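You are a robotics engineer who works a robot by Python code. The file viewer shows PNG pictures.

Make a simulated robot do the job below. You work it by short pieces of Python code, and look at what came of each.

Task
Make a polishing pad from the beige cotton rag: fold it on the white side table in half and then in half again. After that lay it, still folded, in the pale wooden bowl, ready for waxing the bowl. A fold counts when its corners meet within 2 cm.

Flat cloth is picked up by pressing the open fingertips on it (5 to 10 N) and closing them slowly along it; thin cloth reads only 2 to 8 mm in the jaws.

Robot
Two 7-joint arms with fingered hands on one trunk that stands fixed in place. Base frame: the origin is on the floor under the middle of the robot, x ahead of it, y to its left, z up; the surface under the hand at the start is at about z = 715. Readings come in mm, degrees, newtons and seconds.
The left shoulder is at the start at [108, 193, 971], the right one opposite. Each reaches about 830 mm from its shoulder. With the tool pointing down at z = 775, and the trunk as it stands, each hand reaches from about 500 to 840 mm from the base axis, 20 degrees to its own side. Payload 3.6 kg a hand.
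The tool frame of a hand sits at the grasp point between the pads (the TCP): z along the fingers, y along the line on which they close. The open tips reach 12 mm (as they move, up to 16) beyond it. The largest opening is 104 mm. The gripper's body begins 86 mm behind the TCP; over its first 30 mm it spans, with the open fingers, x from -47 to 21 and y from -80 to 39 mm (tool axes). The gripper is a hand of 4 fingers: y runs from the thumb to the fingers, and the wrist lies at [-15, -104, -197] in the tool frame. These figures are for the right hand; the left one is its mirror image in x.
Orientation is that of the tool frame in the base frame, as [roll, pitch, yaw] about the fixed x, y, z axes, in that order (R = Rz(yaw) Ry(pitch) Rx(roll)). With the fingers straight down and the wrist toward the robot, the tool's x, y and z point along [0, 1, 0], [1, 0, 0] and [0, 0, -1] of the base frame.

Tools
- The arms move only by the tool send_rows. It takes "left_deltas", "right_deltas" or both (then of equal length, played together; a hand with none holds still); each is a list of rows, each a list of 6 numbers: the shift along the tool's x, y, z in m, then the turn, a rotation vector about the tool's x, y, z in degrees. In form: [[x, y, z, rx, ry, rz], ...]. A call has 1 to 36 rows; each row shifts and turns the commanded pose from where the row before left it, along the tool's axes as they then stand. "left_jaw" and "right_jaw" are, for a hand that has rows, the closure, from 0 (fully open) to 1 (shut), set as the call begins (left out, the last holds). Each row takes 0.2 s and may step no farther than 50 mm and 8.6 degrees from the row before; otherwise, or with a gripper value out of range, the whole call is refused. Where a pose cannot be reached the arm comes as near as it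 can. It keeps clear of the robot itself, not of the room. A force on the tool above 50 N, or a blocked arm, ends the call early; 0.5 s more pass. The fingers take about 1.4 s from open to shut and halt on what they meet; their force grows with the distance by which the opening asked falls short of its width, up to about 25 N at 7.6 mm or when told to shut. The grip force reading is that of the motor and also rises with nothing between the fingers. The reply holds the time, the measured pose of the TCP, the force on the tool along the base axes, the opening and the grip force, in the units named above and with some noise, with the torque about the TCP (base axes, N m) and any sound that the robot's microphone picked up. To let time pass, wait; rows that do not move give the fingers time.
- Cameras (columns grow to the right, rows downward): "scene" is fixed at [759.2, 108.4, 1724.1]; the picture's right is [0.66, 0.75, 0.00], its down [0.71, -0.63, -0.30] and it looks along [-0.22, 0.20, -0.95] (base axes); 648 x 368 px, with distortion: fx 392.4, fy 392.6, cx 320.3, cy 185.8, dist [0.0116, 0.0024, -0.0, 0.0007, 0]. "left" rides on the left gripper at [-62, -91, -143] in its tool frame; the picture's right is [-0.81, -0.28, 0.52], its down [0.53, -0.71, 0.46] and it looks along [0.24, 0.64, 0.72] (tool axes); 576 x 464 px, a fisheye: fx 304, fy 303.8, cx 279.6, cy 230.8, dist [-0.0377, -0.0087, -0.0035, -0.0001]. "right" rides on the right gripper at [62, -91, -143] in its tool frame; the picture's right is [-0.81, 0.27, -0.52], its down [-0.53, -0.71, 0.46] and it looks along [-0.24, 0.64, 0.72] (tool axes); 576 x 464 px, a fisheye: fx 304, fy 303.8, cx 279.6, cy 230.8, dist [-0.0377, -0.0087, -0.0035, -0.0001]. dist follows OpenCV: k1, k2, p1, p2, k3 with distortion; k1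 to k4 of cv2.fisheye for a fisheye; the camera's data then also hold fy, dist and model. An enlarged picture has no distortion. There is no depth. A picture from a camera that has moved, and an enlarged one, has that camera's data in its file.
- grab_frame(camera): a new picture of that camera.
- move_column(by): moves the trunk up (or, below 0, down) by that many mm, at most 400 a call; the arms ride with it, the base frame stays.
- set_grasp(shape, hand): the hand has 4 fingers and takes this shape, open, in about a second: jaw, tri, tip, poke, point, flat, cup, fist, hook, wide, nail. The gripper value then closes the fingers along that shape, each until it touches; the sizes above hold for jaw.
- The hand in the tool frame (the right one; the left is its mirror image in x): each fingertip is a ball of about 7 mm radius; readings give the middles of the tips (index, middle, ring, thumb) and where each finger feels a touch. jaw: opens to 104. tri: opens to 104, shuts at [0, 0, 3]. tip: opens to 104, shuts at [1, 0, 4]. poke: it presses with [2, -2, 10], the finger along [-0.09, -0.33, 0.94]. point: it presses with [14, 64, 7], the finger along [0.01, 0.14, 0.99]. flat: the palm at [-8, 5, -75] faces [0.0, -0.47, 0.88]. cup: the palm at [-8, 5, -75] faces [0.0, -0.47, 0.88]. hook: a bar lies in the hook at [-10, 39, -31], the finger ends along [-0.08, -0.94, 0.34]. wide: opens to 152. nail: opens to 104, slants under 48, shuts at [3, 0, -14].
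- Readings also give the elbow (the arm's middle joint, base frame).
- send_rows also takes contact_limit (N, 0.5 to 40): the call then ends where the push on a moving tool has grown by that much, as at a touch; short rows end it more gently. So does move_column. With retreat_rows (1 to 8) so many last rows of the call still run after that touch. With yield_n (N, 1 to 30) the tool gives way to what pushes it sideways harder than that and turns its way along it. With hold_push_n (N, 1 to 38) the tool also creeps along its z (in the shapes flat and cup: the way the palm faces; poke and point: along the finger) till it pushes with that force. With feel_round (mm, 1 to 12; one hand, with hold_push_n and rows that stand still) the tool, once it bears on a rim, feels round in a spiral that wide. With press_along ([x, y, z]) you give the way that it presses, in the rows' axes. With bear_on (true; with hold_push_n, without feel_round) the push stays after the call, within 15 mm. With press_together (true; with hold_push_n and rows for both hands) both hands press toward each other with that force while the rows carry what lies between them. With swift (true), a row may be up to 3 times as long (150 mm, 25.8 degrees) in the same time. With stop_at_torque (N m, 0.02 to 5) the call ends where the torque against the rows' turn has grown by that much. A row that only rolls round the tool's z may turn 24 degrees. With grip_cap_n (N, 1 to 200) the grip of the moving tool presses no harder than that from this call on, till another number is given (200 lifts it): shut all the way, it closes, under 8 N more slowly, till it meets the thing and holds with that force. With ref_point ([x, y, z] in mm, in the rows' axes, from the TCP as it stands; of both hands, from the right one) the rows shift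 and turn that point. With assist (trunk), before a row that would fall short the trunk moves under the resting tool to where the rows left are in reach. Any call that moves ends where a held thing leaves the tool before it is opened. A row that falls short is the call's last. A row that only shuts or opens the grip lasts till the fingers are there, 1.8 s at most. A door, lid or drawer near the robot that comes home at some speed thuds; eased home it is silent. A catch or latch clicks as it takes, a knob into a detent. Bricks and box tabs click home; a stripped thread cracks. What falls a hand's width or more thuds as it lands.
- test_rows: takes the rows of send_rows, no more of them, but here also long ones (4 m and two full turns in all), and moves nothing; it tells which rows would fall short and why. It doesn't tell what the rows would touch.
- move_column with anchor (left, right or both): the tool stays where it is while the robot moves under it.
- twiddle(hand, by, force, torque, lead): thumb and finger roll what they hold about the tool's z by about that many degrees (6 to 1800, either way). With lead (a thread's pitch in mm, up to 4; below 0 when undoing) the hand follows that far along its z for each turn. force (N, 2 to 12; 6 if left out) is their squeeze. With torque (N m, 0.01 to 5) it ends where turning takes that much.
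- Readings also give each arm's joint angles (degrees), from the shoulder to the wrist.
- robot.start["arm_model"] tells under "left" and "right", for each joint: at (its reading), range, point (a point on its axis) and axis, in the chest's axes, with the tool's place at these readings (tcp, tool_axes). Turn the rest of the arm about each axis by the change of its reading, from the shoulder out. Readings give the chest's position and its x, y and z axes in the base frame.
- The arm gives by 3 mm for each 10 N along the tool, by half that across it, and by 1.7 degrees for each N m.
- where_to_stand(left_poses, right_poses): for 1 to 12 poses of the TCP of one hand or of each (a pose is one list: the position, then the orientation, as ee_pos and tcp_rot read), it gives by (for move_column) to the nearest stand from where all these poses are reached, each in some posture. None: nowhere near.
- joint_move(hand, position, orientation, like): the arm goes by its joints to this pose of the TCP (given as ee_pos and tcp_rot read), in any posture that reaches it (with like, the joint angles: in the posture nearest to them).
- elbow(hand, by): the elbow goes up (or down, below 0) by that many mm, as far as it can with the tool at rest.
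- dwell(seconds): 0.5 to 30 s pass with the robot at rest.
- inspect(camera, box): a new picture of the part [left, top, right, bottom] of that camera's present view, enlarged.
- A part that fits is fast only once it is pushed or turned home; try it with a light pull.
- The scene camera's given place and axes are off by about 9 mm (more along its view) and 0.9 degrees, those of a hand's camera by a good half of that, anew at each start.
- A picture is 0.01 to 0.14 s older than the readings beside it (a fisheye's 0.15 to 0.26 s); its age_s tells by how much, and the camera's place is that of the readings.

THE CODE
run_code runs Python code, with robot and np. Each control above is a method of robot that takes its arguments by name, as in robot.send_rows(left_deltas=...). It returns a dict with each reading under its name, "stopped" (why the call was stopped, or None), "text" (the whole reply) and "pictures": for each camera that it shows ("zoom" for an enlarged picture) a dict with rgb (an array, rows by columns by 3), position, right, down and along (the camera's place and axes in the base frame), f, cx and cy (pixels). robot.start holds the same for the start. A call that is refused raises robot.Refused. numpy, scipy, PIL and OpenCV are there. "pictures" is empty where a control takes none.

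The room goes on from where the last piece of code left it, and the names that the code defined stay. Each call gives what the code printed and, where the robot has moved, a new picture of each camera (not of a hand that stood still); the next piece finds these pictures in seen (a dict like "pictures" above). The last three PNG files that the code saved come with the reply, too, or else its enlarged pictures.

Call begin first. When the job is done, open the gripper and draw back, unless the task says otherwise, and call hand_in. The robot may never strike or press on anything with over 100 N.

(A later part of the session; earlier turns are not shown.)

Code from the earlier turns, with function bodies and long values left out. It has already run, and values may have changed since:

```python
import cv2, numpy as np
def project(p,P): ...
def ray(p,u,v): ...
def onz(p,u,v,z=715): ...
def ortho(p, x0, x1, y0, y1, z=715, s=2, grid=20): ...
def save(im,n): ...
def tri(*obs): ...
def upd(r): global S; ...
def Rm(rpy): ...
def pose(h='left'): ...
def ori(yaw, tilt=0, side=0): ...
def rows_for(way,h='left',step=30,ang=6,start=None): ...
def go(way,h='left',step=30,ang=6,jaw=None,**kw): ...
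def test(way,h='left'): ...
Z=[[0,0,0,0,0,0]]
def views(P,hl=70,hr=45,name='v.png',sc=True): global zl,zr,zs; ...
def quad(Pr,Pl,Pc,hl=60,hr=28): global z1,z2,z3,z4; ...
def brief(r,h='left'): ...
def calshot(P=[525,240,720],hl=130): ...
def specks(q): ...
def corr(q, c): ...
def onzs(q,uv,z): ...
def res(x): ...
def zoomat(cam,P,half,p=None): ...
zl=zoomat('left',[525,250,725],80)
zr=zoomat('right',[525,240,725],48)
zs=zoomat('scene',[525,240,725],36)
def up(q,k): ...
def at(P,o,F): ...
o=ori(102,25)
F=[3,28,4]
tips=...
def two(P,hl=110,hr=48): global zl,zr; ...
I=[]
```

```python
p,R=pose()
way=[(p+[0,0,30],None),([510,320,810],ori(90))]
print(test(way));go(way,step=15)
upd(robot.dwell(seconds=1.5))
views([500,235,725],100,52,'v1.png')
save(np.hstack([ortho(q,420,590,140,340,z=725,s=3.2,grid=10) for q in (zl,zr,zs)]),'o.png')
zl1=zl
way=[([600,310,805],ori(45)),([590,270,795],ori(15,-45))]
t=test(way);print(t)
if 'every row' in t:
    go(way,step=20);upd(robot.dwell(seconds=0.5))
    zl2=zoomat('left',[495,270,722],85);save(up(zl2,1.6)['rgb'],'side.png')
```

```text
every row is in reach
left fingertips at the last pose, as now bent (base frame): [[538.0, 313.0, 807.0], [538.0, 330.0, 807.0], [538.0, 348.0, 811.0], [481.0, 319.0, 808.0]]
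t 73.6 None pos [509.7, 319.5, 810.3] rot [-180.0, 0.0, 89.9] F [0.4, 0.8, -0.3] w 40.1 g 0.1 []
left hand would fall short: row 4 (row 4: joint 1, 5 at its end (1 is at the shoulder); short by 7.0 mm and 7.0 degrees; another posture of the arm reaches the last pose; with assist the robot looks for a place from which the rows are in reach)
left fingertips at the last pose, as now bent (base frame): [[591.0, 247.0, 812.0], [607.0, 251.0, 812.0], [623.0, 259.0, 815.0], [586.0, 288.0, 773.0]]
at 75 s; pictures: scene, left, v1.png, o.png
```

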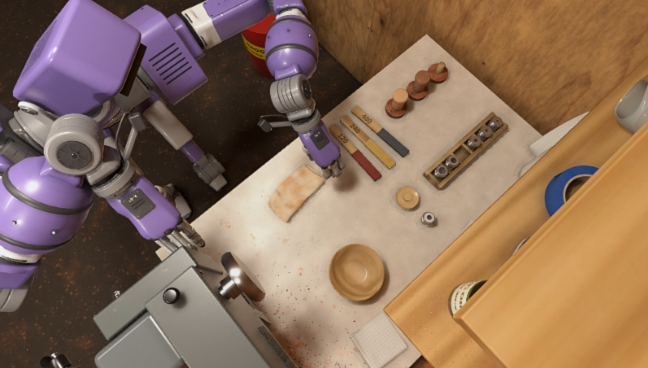

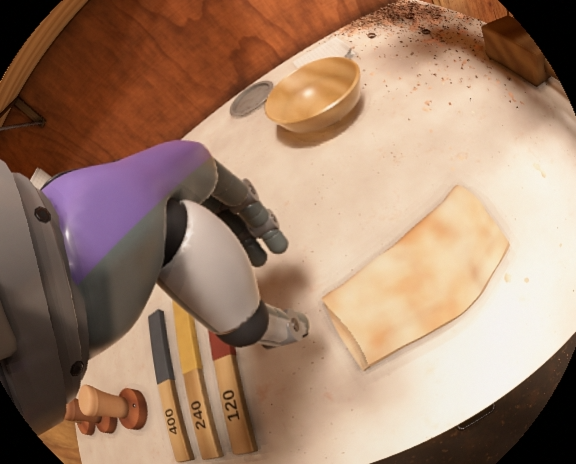

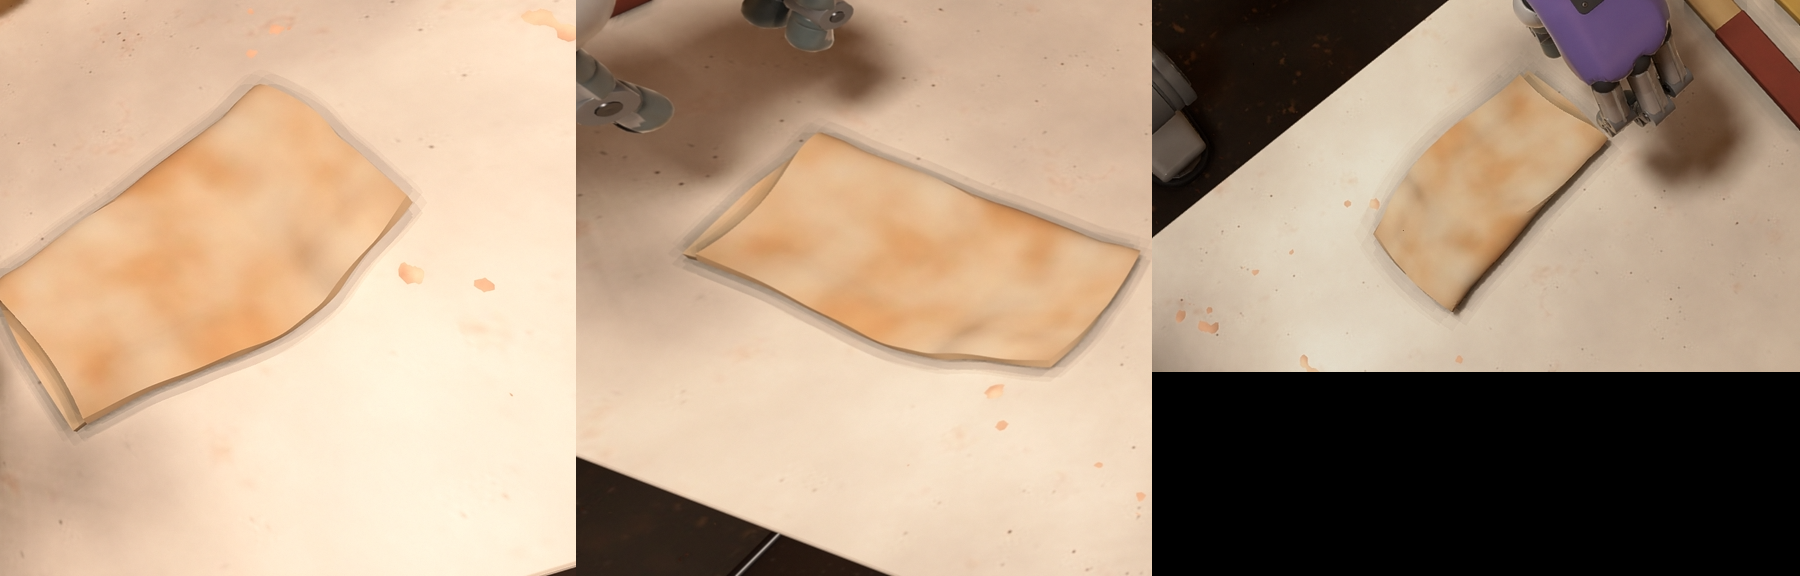

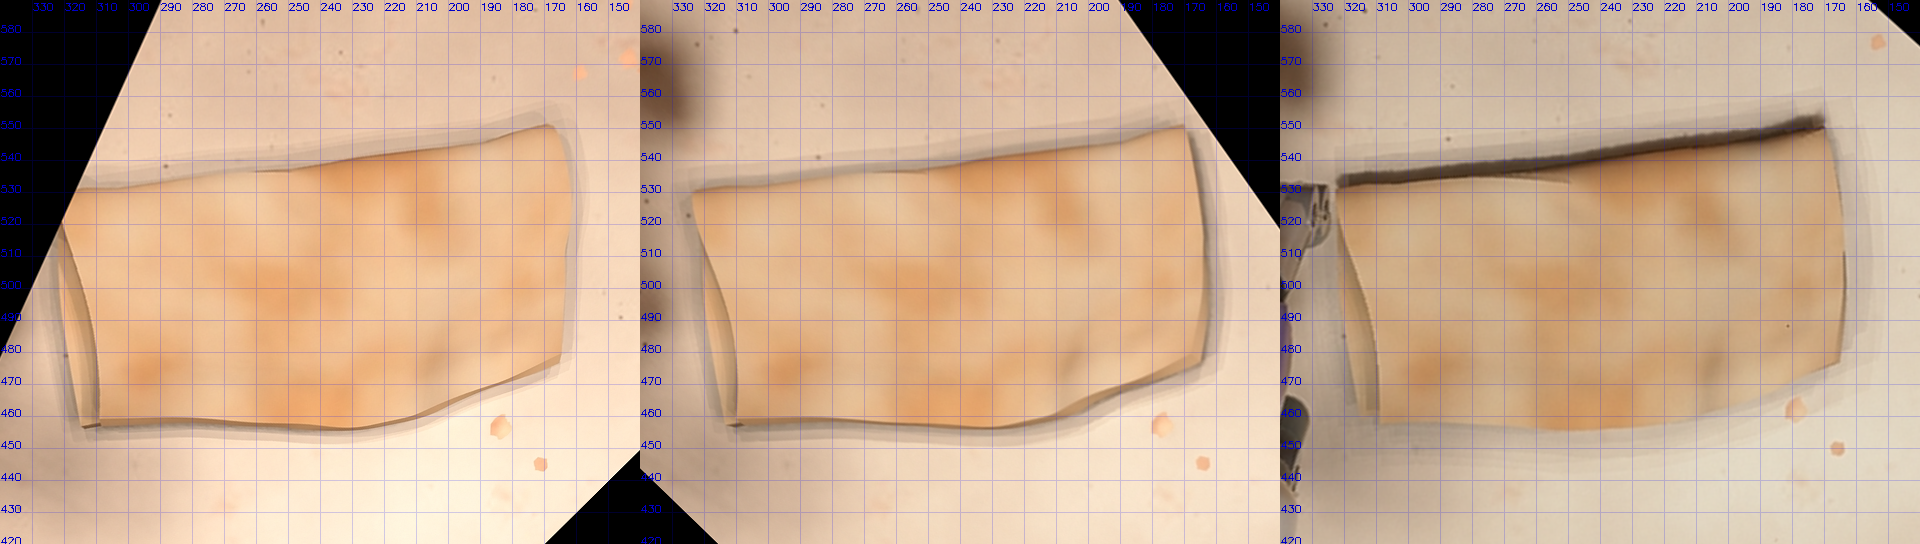

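```python
for yaw in [7]:
  base=[([520,290,800],ori(45)),([499,243,770],ori(yaw)),([499,243,730],ori(yaw)),([499,243,795],ori(yaw))]
  print('base',test(base))
  for tl,sg in [(-35,1),(-25,1),(30,-1),(40,-1)]:
    for x in [499,540]:
      print(tl,x,test(base+[([x,243,795],ori(yaw,tl)),([x,243+sg*70,740],ori(yaw,tl)),([x,243+sg*100,745],ori(yaw,tl))]).split('\n')[0])
```

```text
base every row is in reach
left fingertips at the last pose, as now bent (base frame): [[498.0, 215.0, 792.0], [514.0, 217.0, 792.0], [531.0, 219.0, 796.0], [496.0, 272.0, 792.0]]
-35 499 every row is in reach
-35 540 every row is in reach
-25 499 every row is in reach
-25 540 every row is in reach
30 499 every row is in reach
30 540 every row is in reach
40 499 every row is in reach
40 540 left hand would fall short: row 10 (row 10: joint 2 at its end (1 is at the shoulder); short by 11.0 mm and 0.0 degrees; another posture of the arm reaches the last pose; with assist the robot looks for a place from which the rows are in reach)
at 75 s; pictures: scene
```

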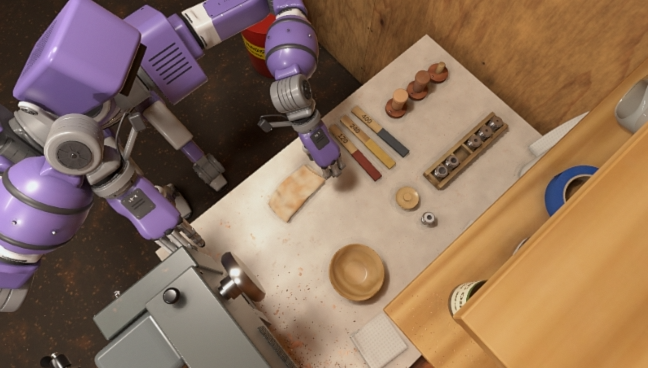

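```python
q=zoomat('right',[480,175,720],22);q2=zoomat('left',[480,175,720],40)
save(np.hstack([cv2.resize(q['rgb'],(576,576)),cv2.resize(q2['rgb'],(576,576))]),'c.png')
go([([520,290,800],ori(45)),([499,243,770],ori(7))],step=20,jaw=0.55)
go([([499,243,745],ori(7))],step=8)
r=go([([499,243,725],ori(7))],step=2,contact_limit=3)
print(tips())
views([500,240,725],120,52,'v1.png')
```

```text
t 78.4 None pos [498.6, 243.1, 769.8] rot [-180.0, 0.1, 7.2] F [-0.4, 0.3, 0.2] w 45.5 g 0.1 []
t 79.6 None pos [500.4, 243.6, 745.7] rot [-179.9, 0.1, 6.9] F [0.6, -0.6, -0.2] w 45.6 g 0.1 []
t 82.0 stopped in row 10 (left hand): the force on the tool changed by as much as was asked; the commanded pose now lies on the row's line, as far along as the tool got pos [499.6, 243.3, 732.6] rot [180.0, 0.1, 6.9] F [-0.8, 0.4, 2.1] w 45.9 g 0.0 []
[[497.  212.5 728.4]
 [514.4 214.3 728.2]
 [531.9 215.2 732.2]
 [495.6 274.2 729.7]]
at 82 s; pictures: scene, left, c.png, v1.png
```

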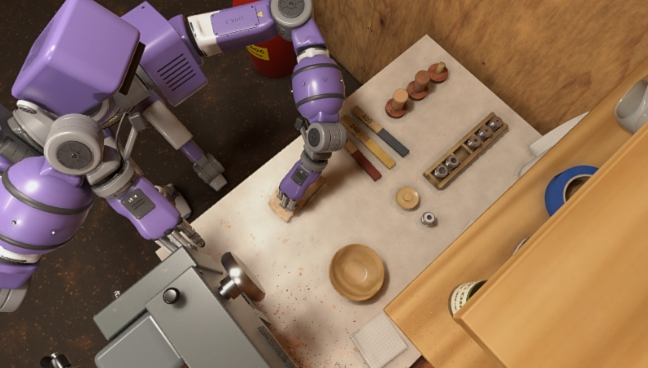

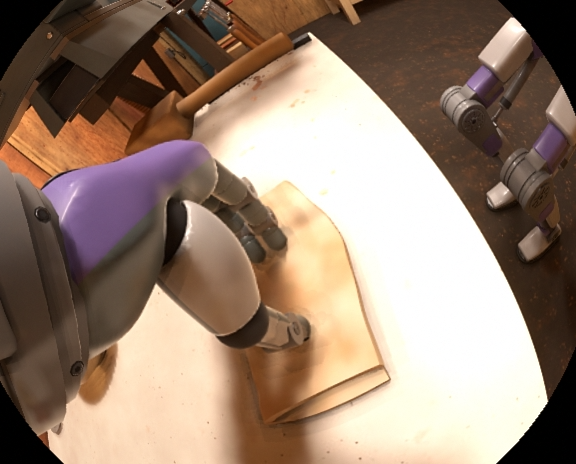

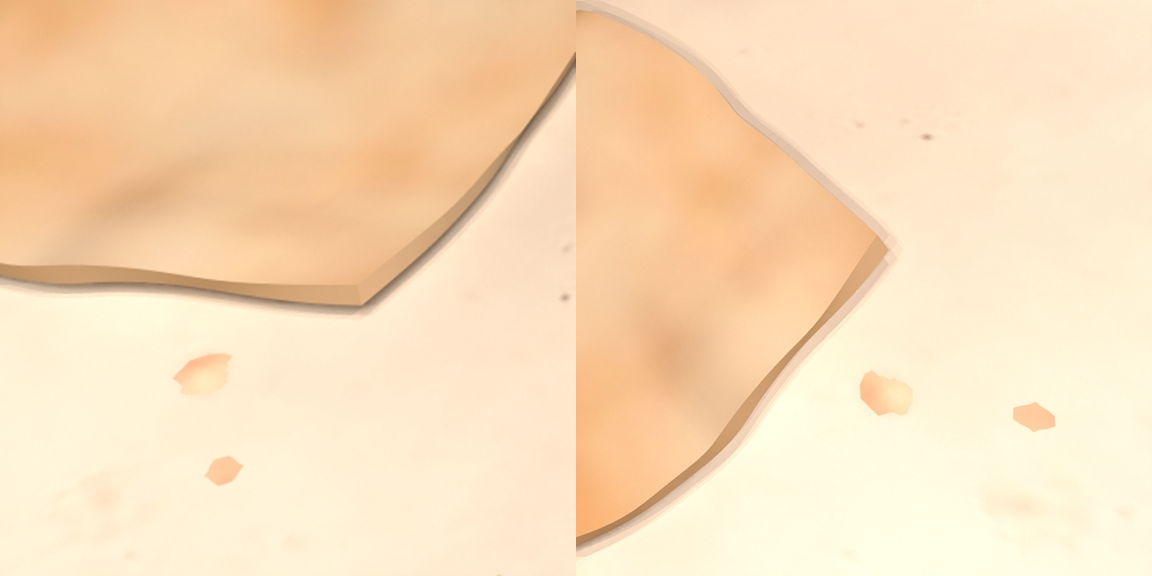

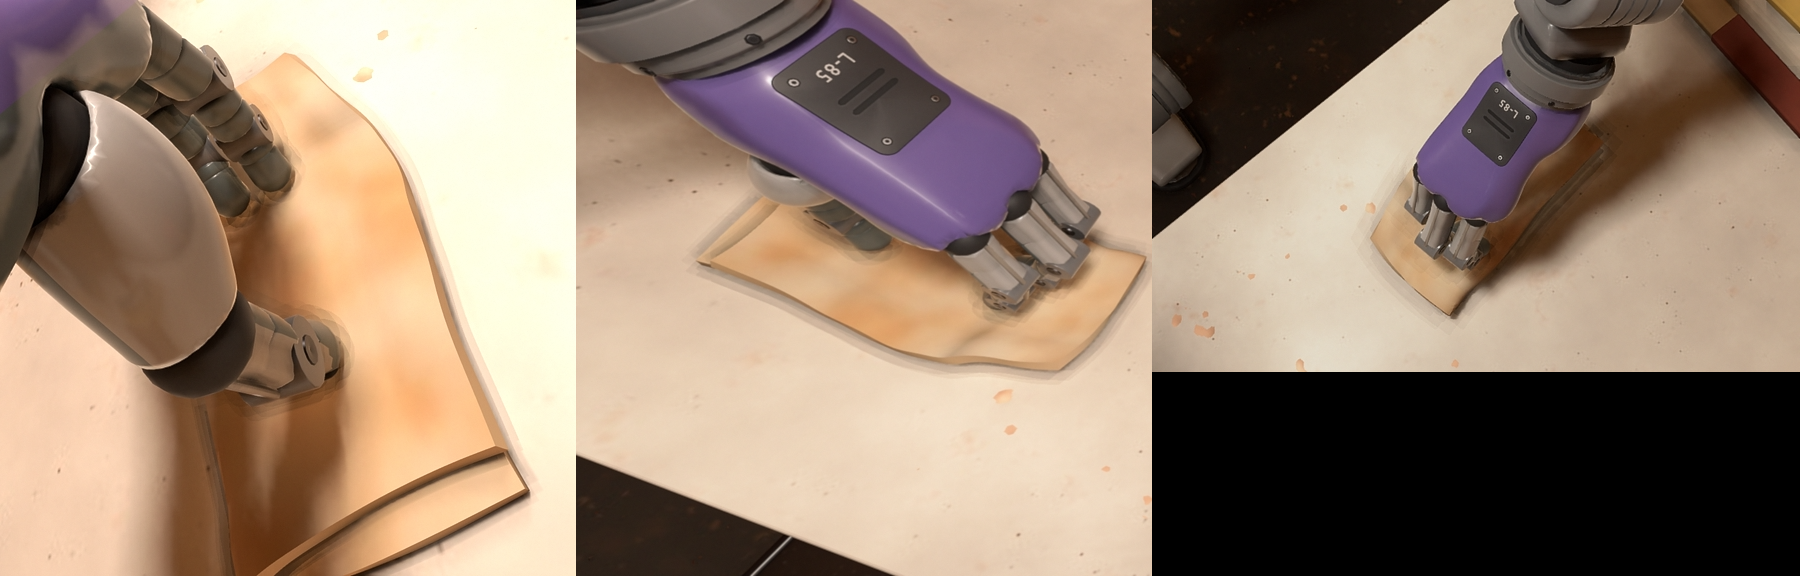

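```python
zl=zoomat('left',[490,275,720],135);zr=zoomat('right',[495,240,720],55)
save(np.hstack([ortho(q,430,570,150,340,z=721,s=4.5,grid=10) for q in (zl,zr)]),'o.png')
z1=zoomat('left',[470,310,720],45);z2=zoomat('right',[470,310,720],18)
save(np.hstack([cv2.resize(z1['rgb'],(576,576)),cv2.resize(z2['rgb'],(576,576))]),'c.png');print(z1['rgb'].shape,z2['rgb'].shape)
```

```text
(576, 576, 3) (576, 576, 3)
at 82 s; pictures: o.png, c.png
```

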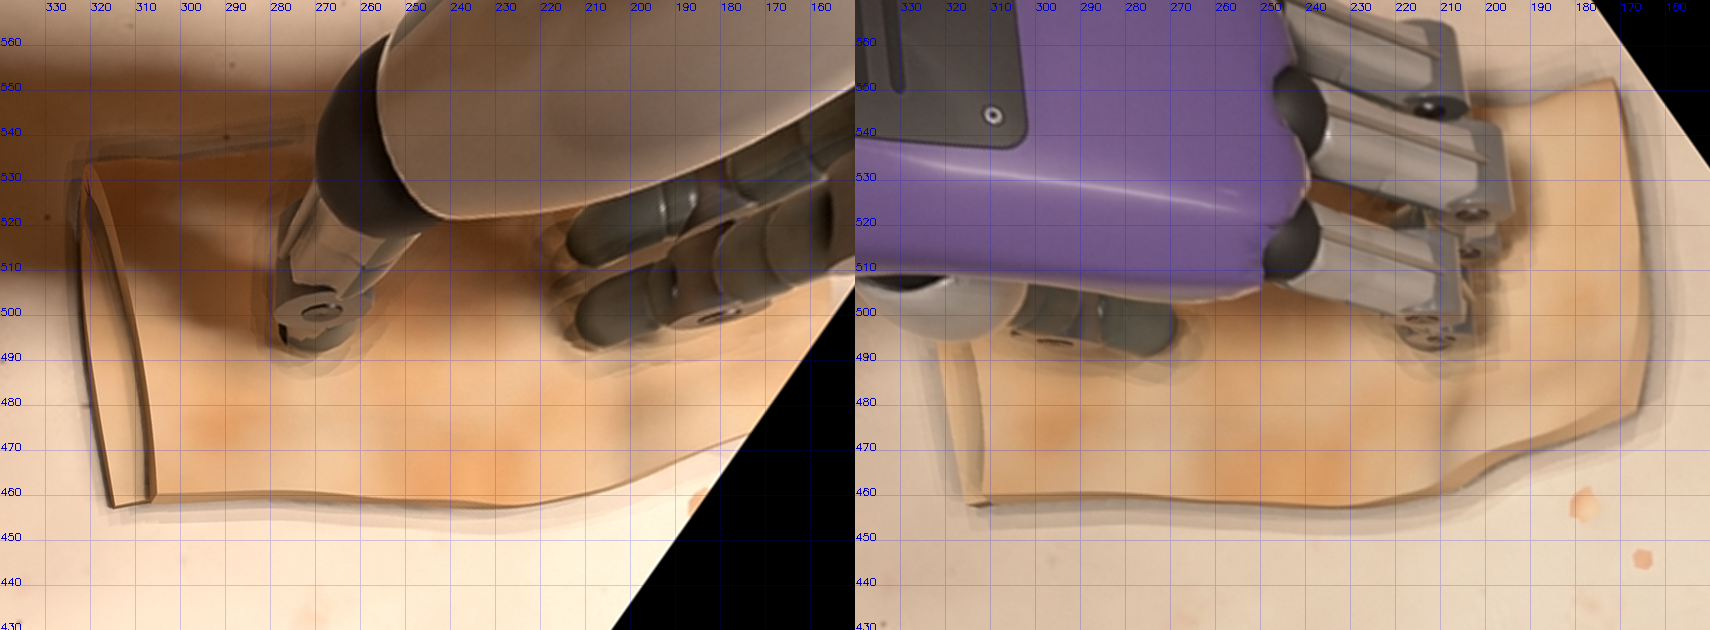

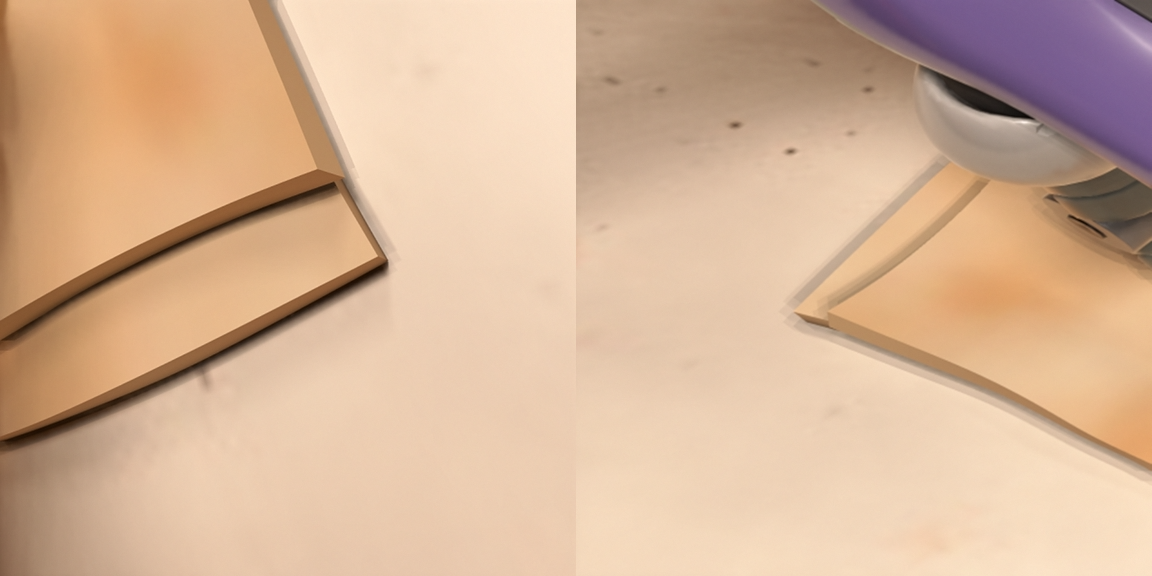

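```python
r=upd(robot.send_rows(left_deltas=Z*6,hold_push_n=7));brief(r);print(tips())
r=upd(robot.send_rows(left_deltas=Z*20,left_jaw=1.0,hold_push_n=7,grip_cap_n=7.5));brief(r);print(tips(),r['left_fingertips'])
views([500,243,725],120,52,'v1.png')
```

```text
t 83.7 None pos [499.8, 241.5, 731.9] rot [179.8, 0.0, 6.8] F [-0.4, 0.4, 6.4] w 47.7 g 0.1 []
[[497.1 210.7 727.8]
 [514.5 212.4 727.6]
 [532.1 213.3 731.7]
 [495.7 273.2 728.5]]
t 87.9 None pos [498.8, 241.6, 731.9] rot [-180.0, 0.0, 6.9] F [-0.3, 0.9, 7.3] w 0.3 g 7.5 []
[[493.9 237.  727.2]
 [509.7 238.2 727.4]
 [526.2 244.7 730.8]
 [496.6 258.6 727.5]] [[-5.4, 4.0, 4.7], [10.4, 4.7, 4.5], [27.6, 0.2, 1.1], [-0.1, -17.1, 4.4]]
at 88 s; pictures: scene, left, v1.png
```

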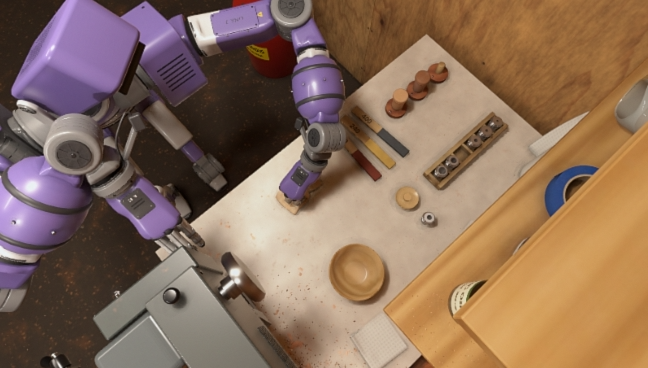

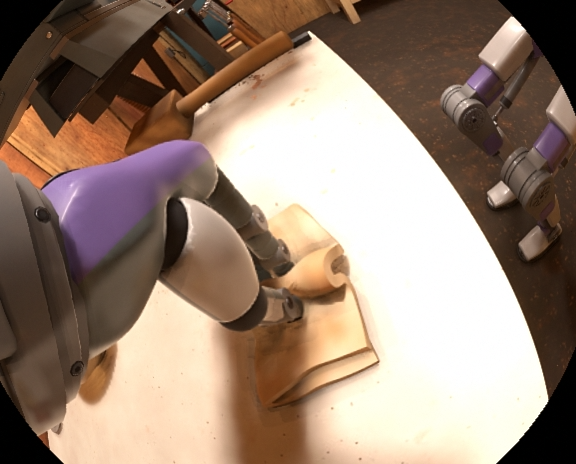

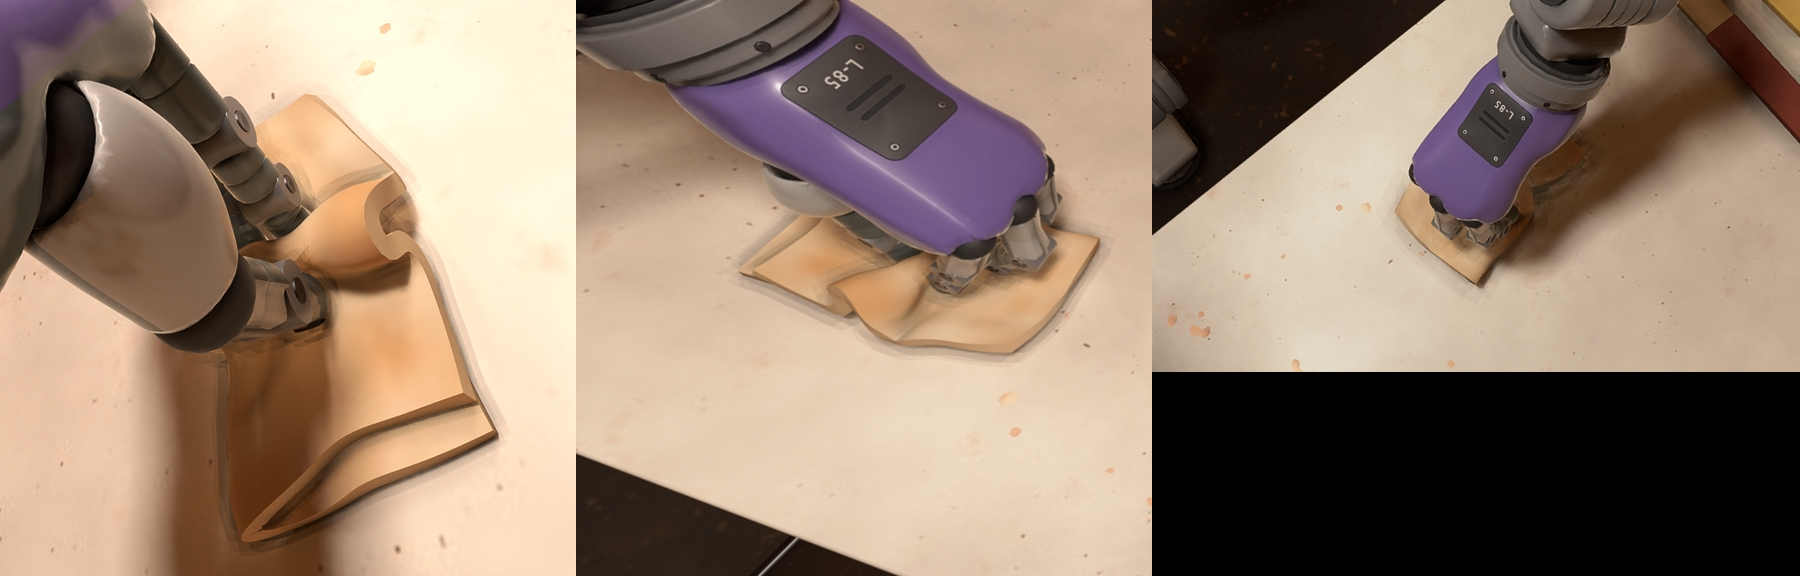

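```python
r=go([([499,242,757],ori(7))],step=3);print(tips(),r['left_fingertips'])
views([500,243,730],120,52,'v1.png')
```

```text
t 90.5 None pos [499.0, 243.3, 752.9] rot [179.9, 0.1, 6.9] F [0.3, 0.5, 0.5] w 0.2 g 7.6 []
[[493.2 238.4 747.5]
 [509.9 239.9 748.4]
 [526.4 246.4 751.8]
 [496.8 260.3 748.5]] [[-6.3, 4.2, 5.4], [10.4, 4.7, 4.5], [27.6, 0.2, 1.1], [-0.1, -17.1, 4.4]]
at 91 s; pictures: scene, left, v1.png
```

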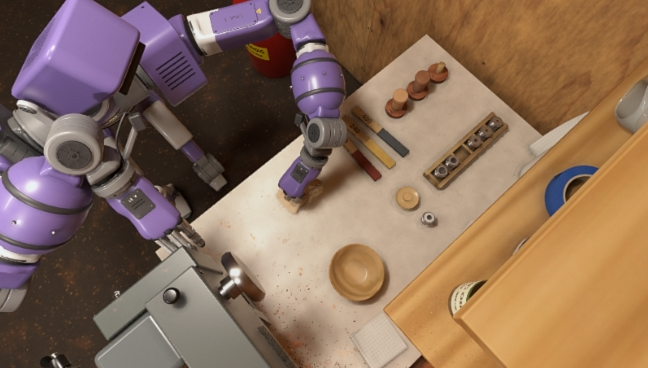

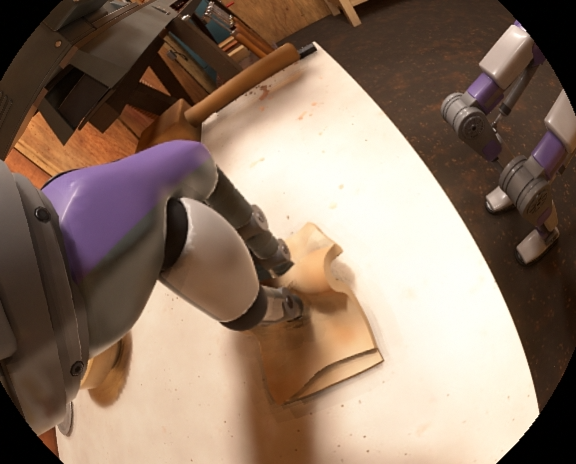

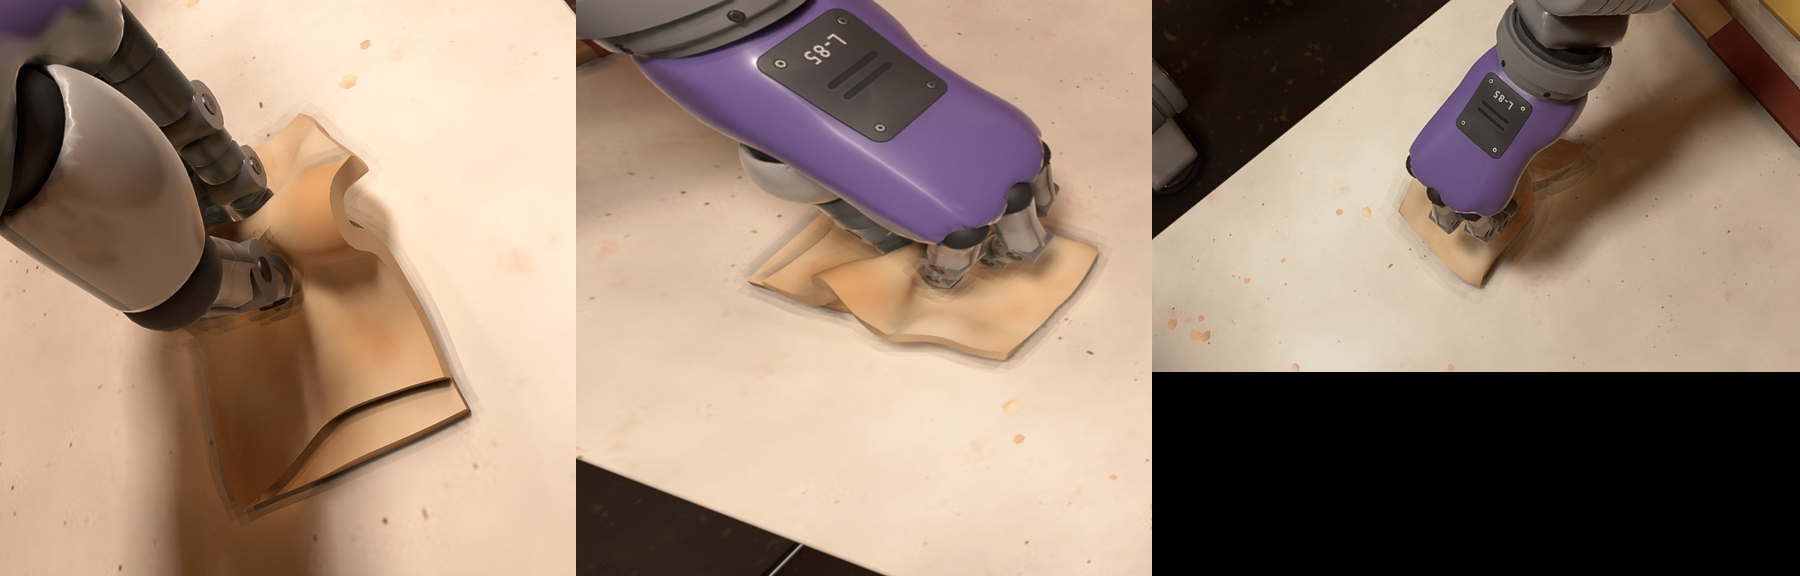

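```python
r=go([([499,243,775],ori(7))],step=3);print(tips(),r['left_fingertips'])
views([500,243,740],120,52,'v1.png')
```

```text
t 92.6 None pos [499.9, 242.7, 776.2] rot [179.9, 0.0, 7.4] F [0.5, -0.1, -0.5] w 0.2 g 7.6 []
[[494.2 237.7 770.8]
 [510.8 239.4 771.7]
 [527.3 246.1 775.1]
 [497.6 259.6 771.8]] [[-6.3, 4.2, 5.4], [10.4, 4.7, 4.5], [27.6, 0.2, 1.1], [-0.1, -17.1, 4.4]]
at 93 s; pictures: scene, left, v1.png
```

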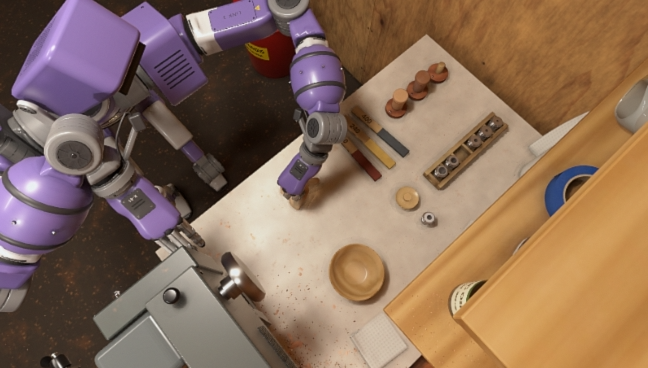

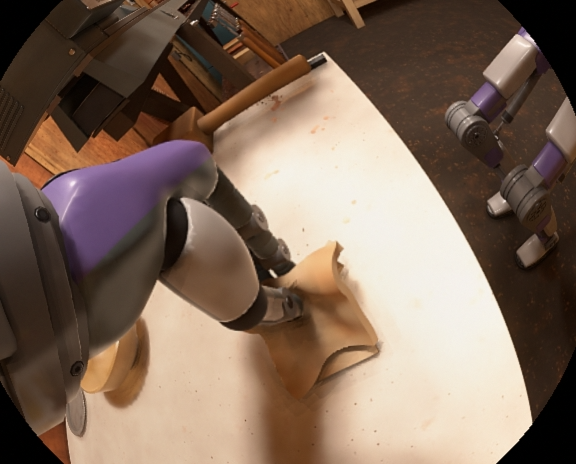

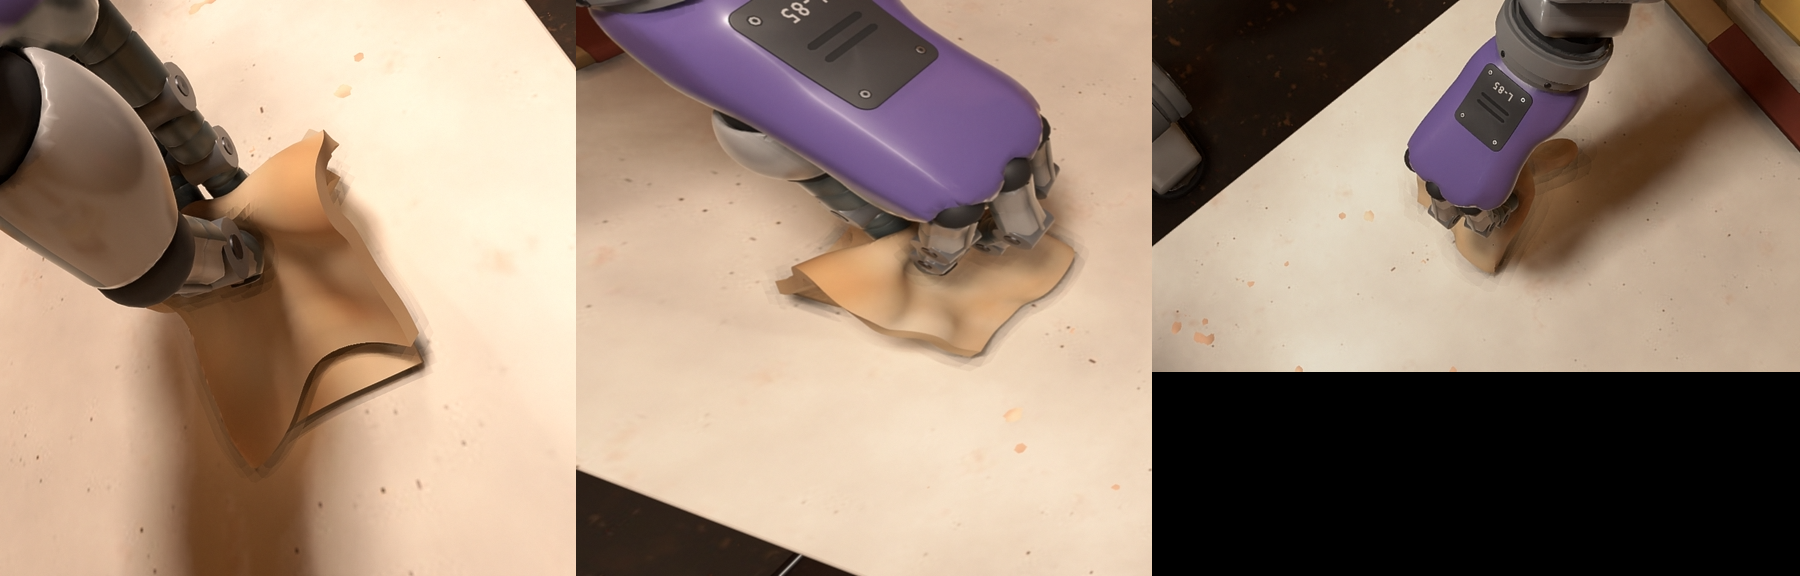

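```python
print('Lbot',tri((zl,424,362),(zr,201,285)))
print('Rtop',tri((zl,322,130),(zr,402,354)))
print('apex',tri((zl,326,170),(zr,220,268)))
print('Rfold',tri((zr,498,252),(zs,341,272)))
print('Lfold',tri((zl,258,472),(zs,428,148)))
z1=zoomat('left',[475,245,745],70);z2=zoomat('right',[490,240,740],32)
save(np.hstack([up(z1,1.5)['rgb'],up(z2,1.5)['rgb']]),'c.png')
```

```text
Lbot (array([465.9, 293.3, 724.3]), [0.8, 0.8])
Rtop (array([471.1, 206.3, 733. ]), [2.5, 2.5])
apex (array([460.7, 259. , 794.8]), [2.4, 2.4])
Rfold (array([544.3, 214.8, 717.6]), [0.8, 0.8])
Lfold (array([522.6, 311. , 735. ]), [0.5, 0.5])
at 93 s; pictures: c.png
```

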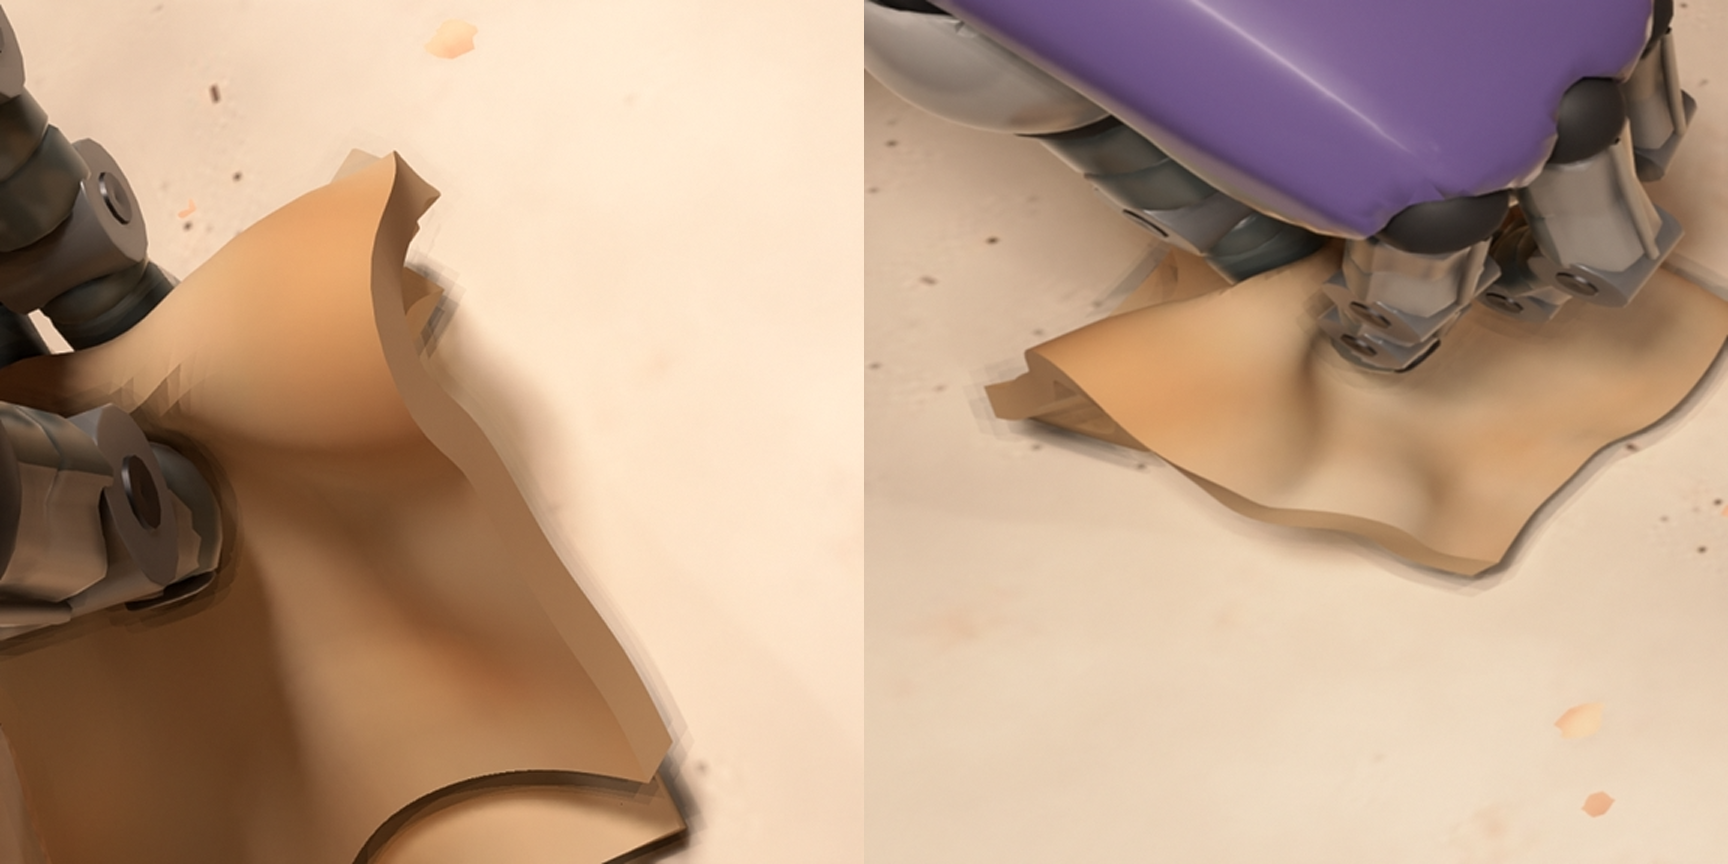

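```python
G=[2,-6,4]
way=[at([501,253,782],ori(7,20),G),at([501,258,787],ori(7,45),G)]
t=test(way+[at([505,225,770],ori(7,48),G),at([510,180,736],ori(7,50),G)]);print(t)
if 'every row' in t:
    go(way,step=3,ang=2.5)
    print(tips())
    views([500,260,745],110,50,'v1.png')
```

```text
every row is in reach
left fingertips at the last pose, as now bent (base frame): [[502.0, 174.0, 728.0], [518.0, 174.0, 728.0], [536.0, 177.0, 733.0], [507.0, 187.0, 744.0]]
t 96.7 None pos [498.5, 250.7, 786.0] rot [-135.1, -0.2, 6.9] F [0.5, 0.0, -0.1] w 0.1 g 7.4 []
[[492.4 250.5 781.1]
 [509.3 252.9 780.1]
 [525.8 254.6 785.2]
 [496.5 265.8 795. ]]
at 97 s; pictures: scene, left, v1.png
```

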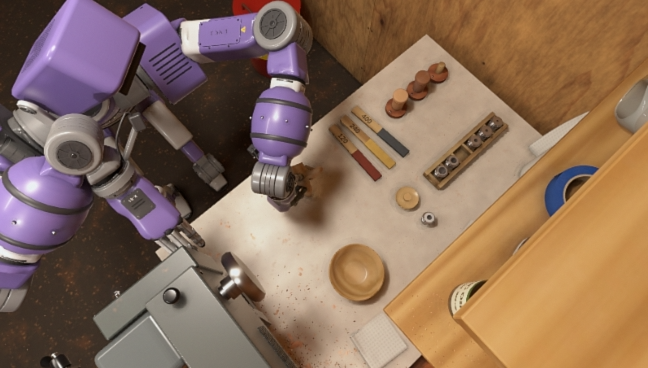

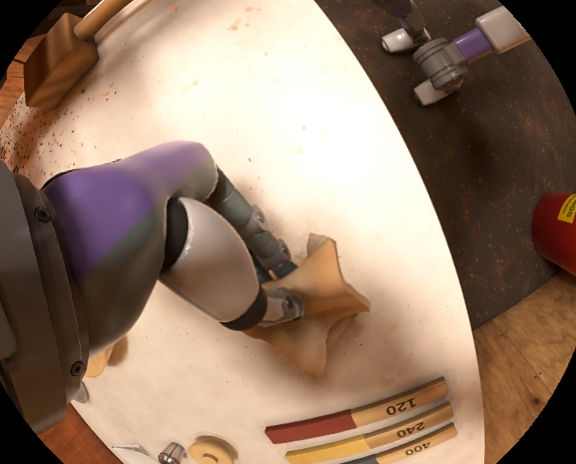

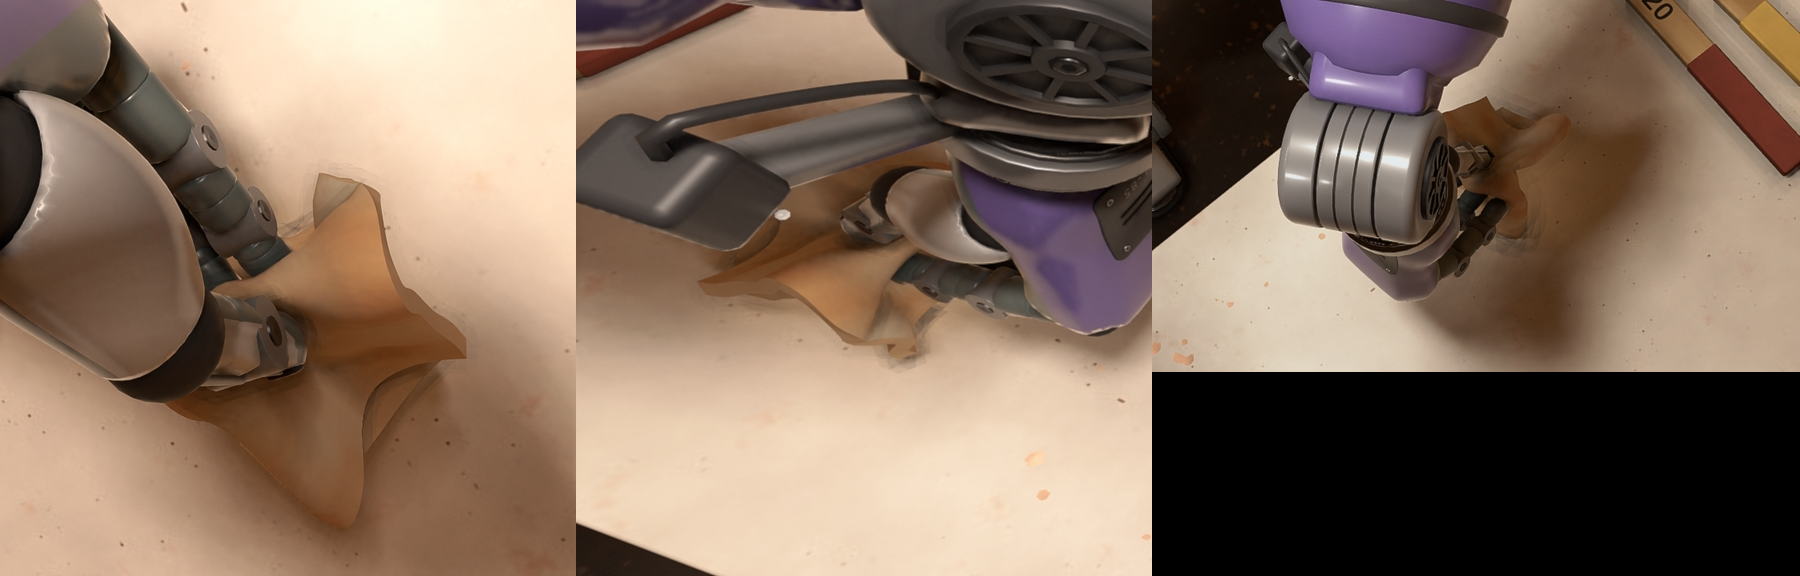

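```python
print('Rtop',tri((zl,322,174),(zr,338,353)))
print('Lnear',tri((zl,465,352),(zr,122,285),(zs,337,97)))
print('Lfold',tri((zl,347,527),(zs,417,120)))
z1=zoomat('left',[470,245,740],50);z2=zoomat('right',[485,245,735],22);z3=zoomat('scene',[520,260,735],31)
save(np.hstack([z1['rgb'],z2['rgb'],cv2.resize(z3['rgb'][:,140:508],(576,576))]),'c.png')
```

```text
Rtop (array([474.6, 240.9, 738.3]), [1.2, 1.2])
Lnear (array([459.9, 305.6, 755.3]), [0.8, 0.7, 0.2])
Lfold (array([511.2, 330.6, 774.9]), [1.5, 1.5])
at 97 s; pictures: c.png
```

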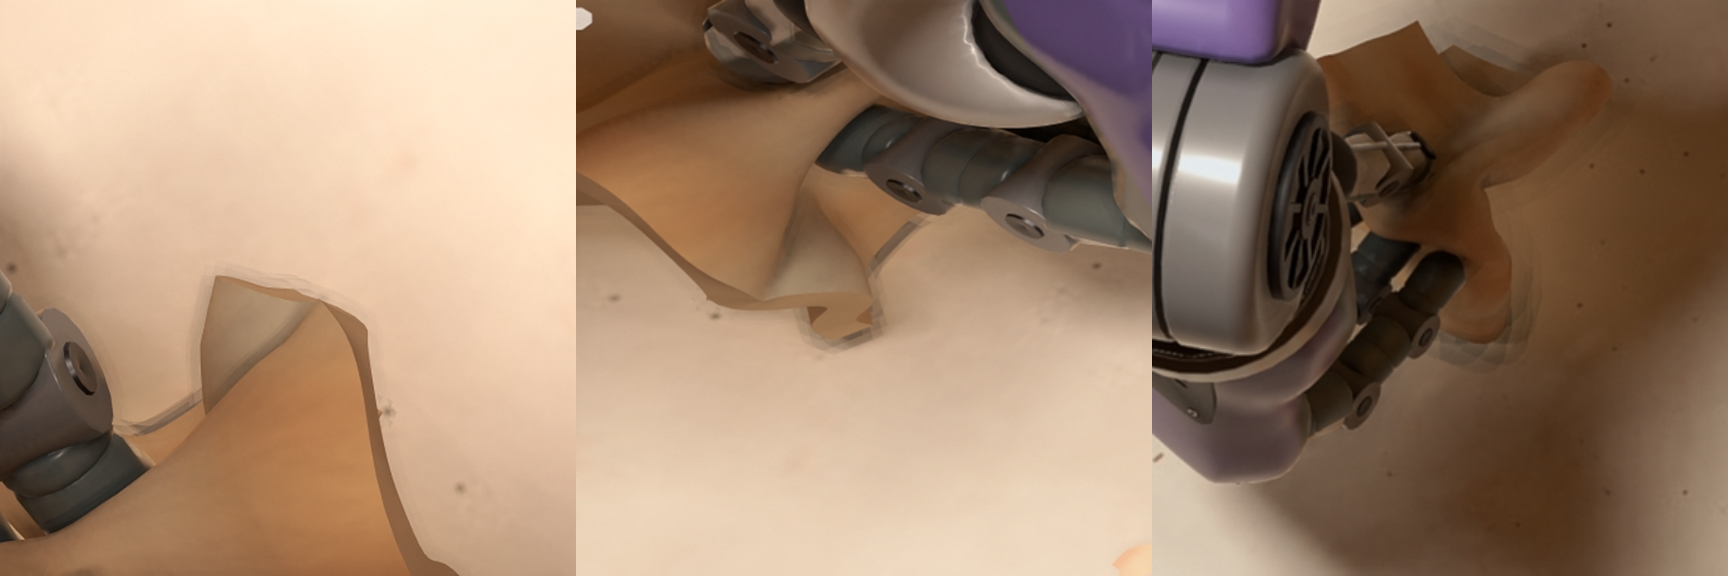

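```python
for tl in [70,65,60,55]:
    way=[at([495,300,790],ori(7,tl),G),at([497,280,780],ori(7,tl),G),at([502,240,765],ori(7,min(tl,60)),G)]
    t=test(way+[at([510,180,738],ori(7,50),G)]);print(tl,t.split('\n')[0])
    if 'every row' in t:break
if 'every row' in t:
    go(way[:2],step=4,ang=2.5)
    a=two([495,295,745],100,48)
    go(way[2:],step=3,ang=2.5)
    b=two([500,265,740],100,48)
    save(np.vstack([a,b]),'v.png')
```

```text
70 every row is in reach
t 100.6 None pos [497.3, 274.2, 776.0] rot [-110.0, 0.2, 7.2] F [-0.1, 0.4, -1.3] w 0.1 g 7.4 []
t 104.1 None pos [499.5, 232.8, 761.7] rot [-119.9, -0.3, 6.6] F [-0.6, -0.3, -0.1] w 0.1 g 7.6 []
at 104 s; pictures: scene, left, v.png
```

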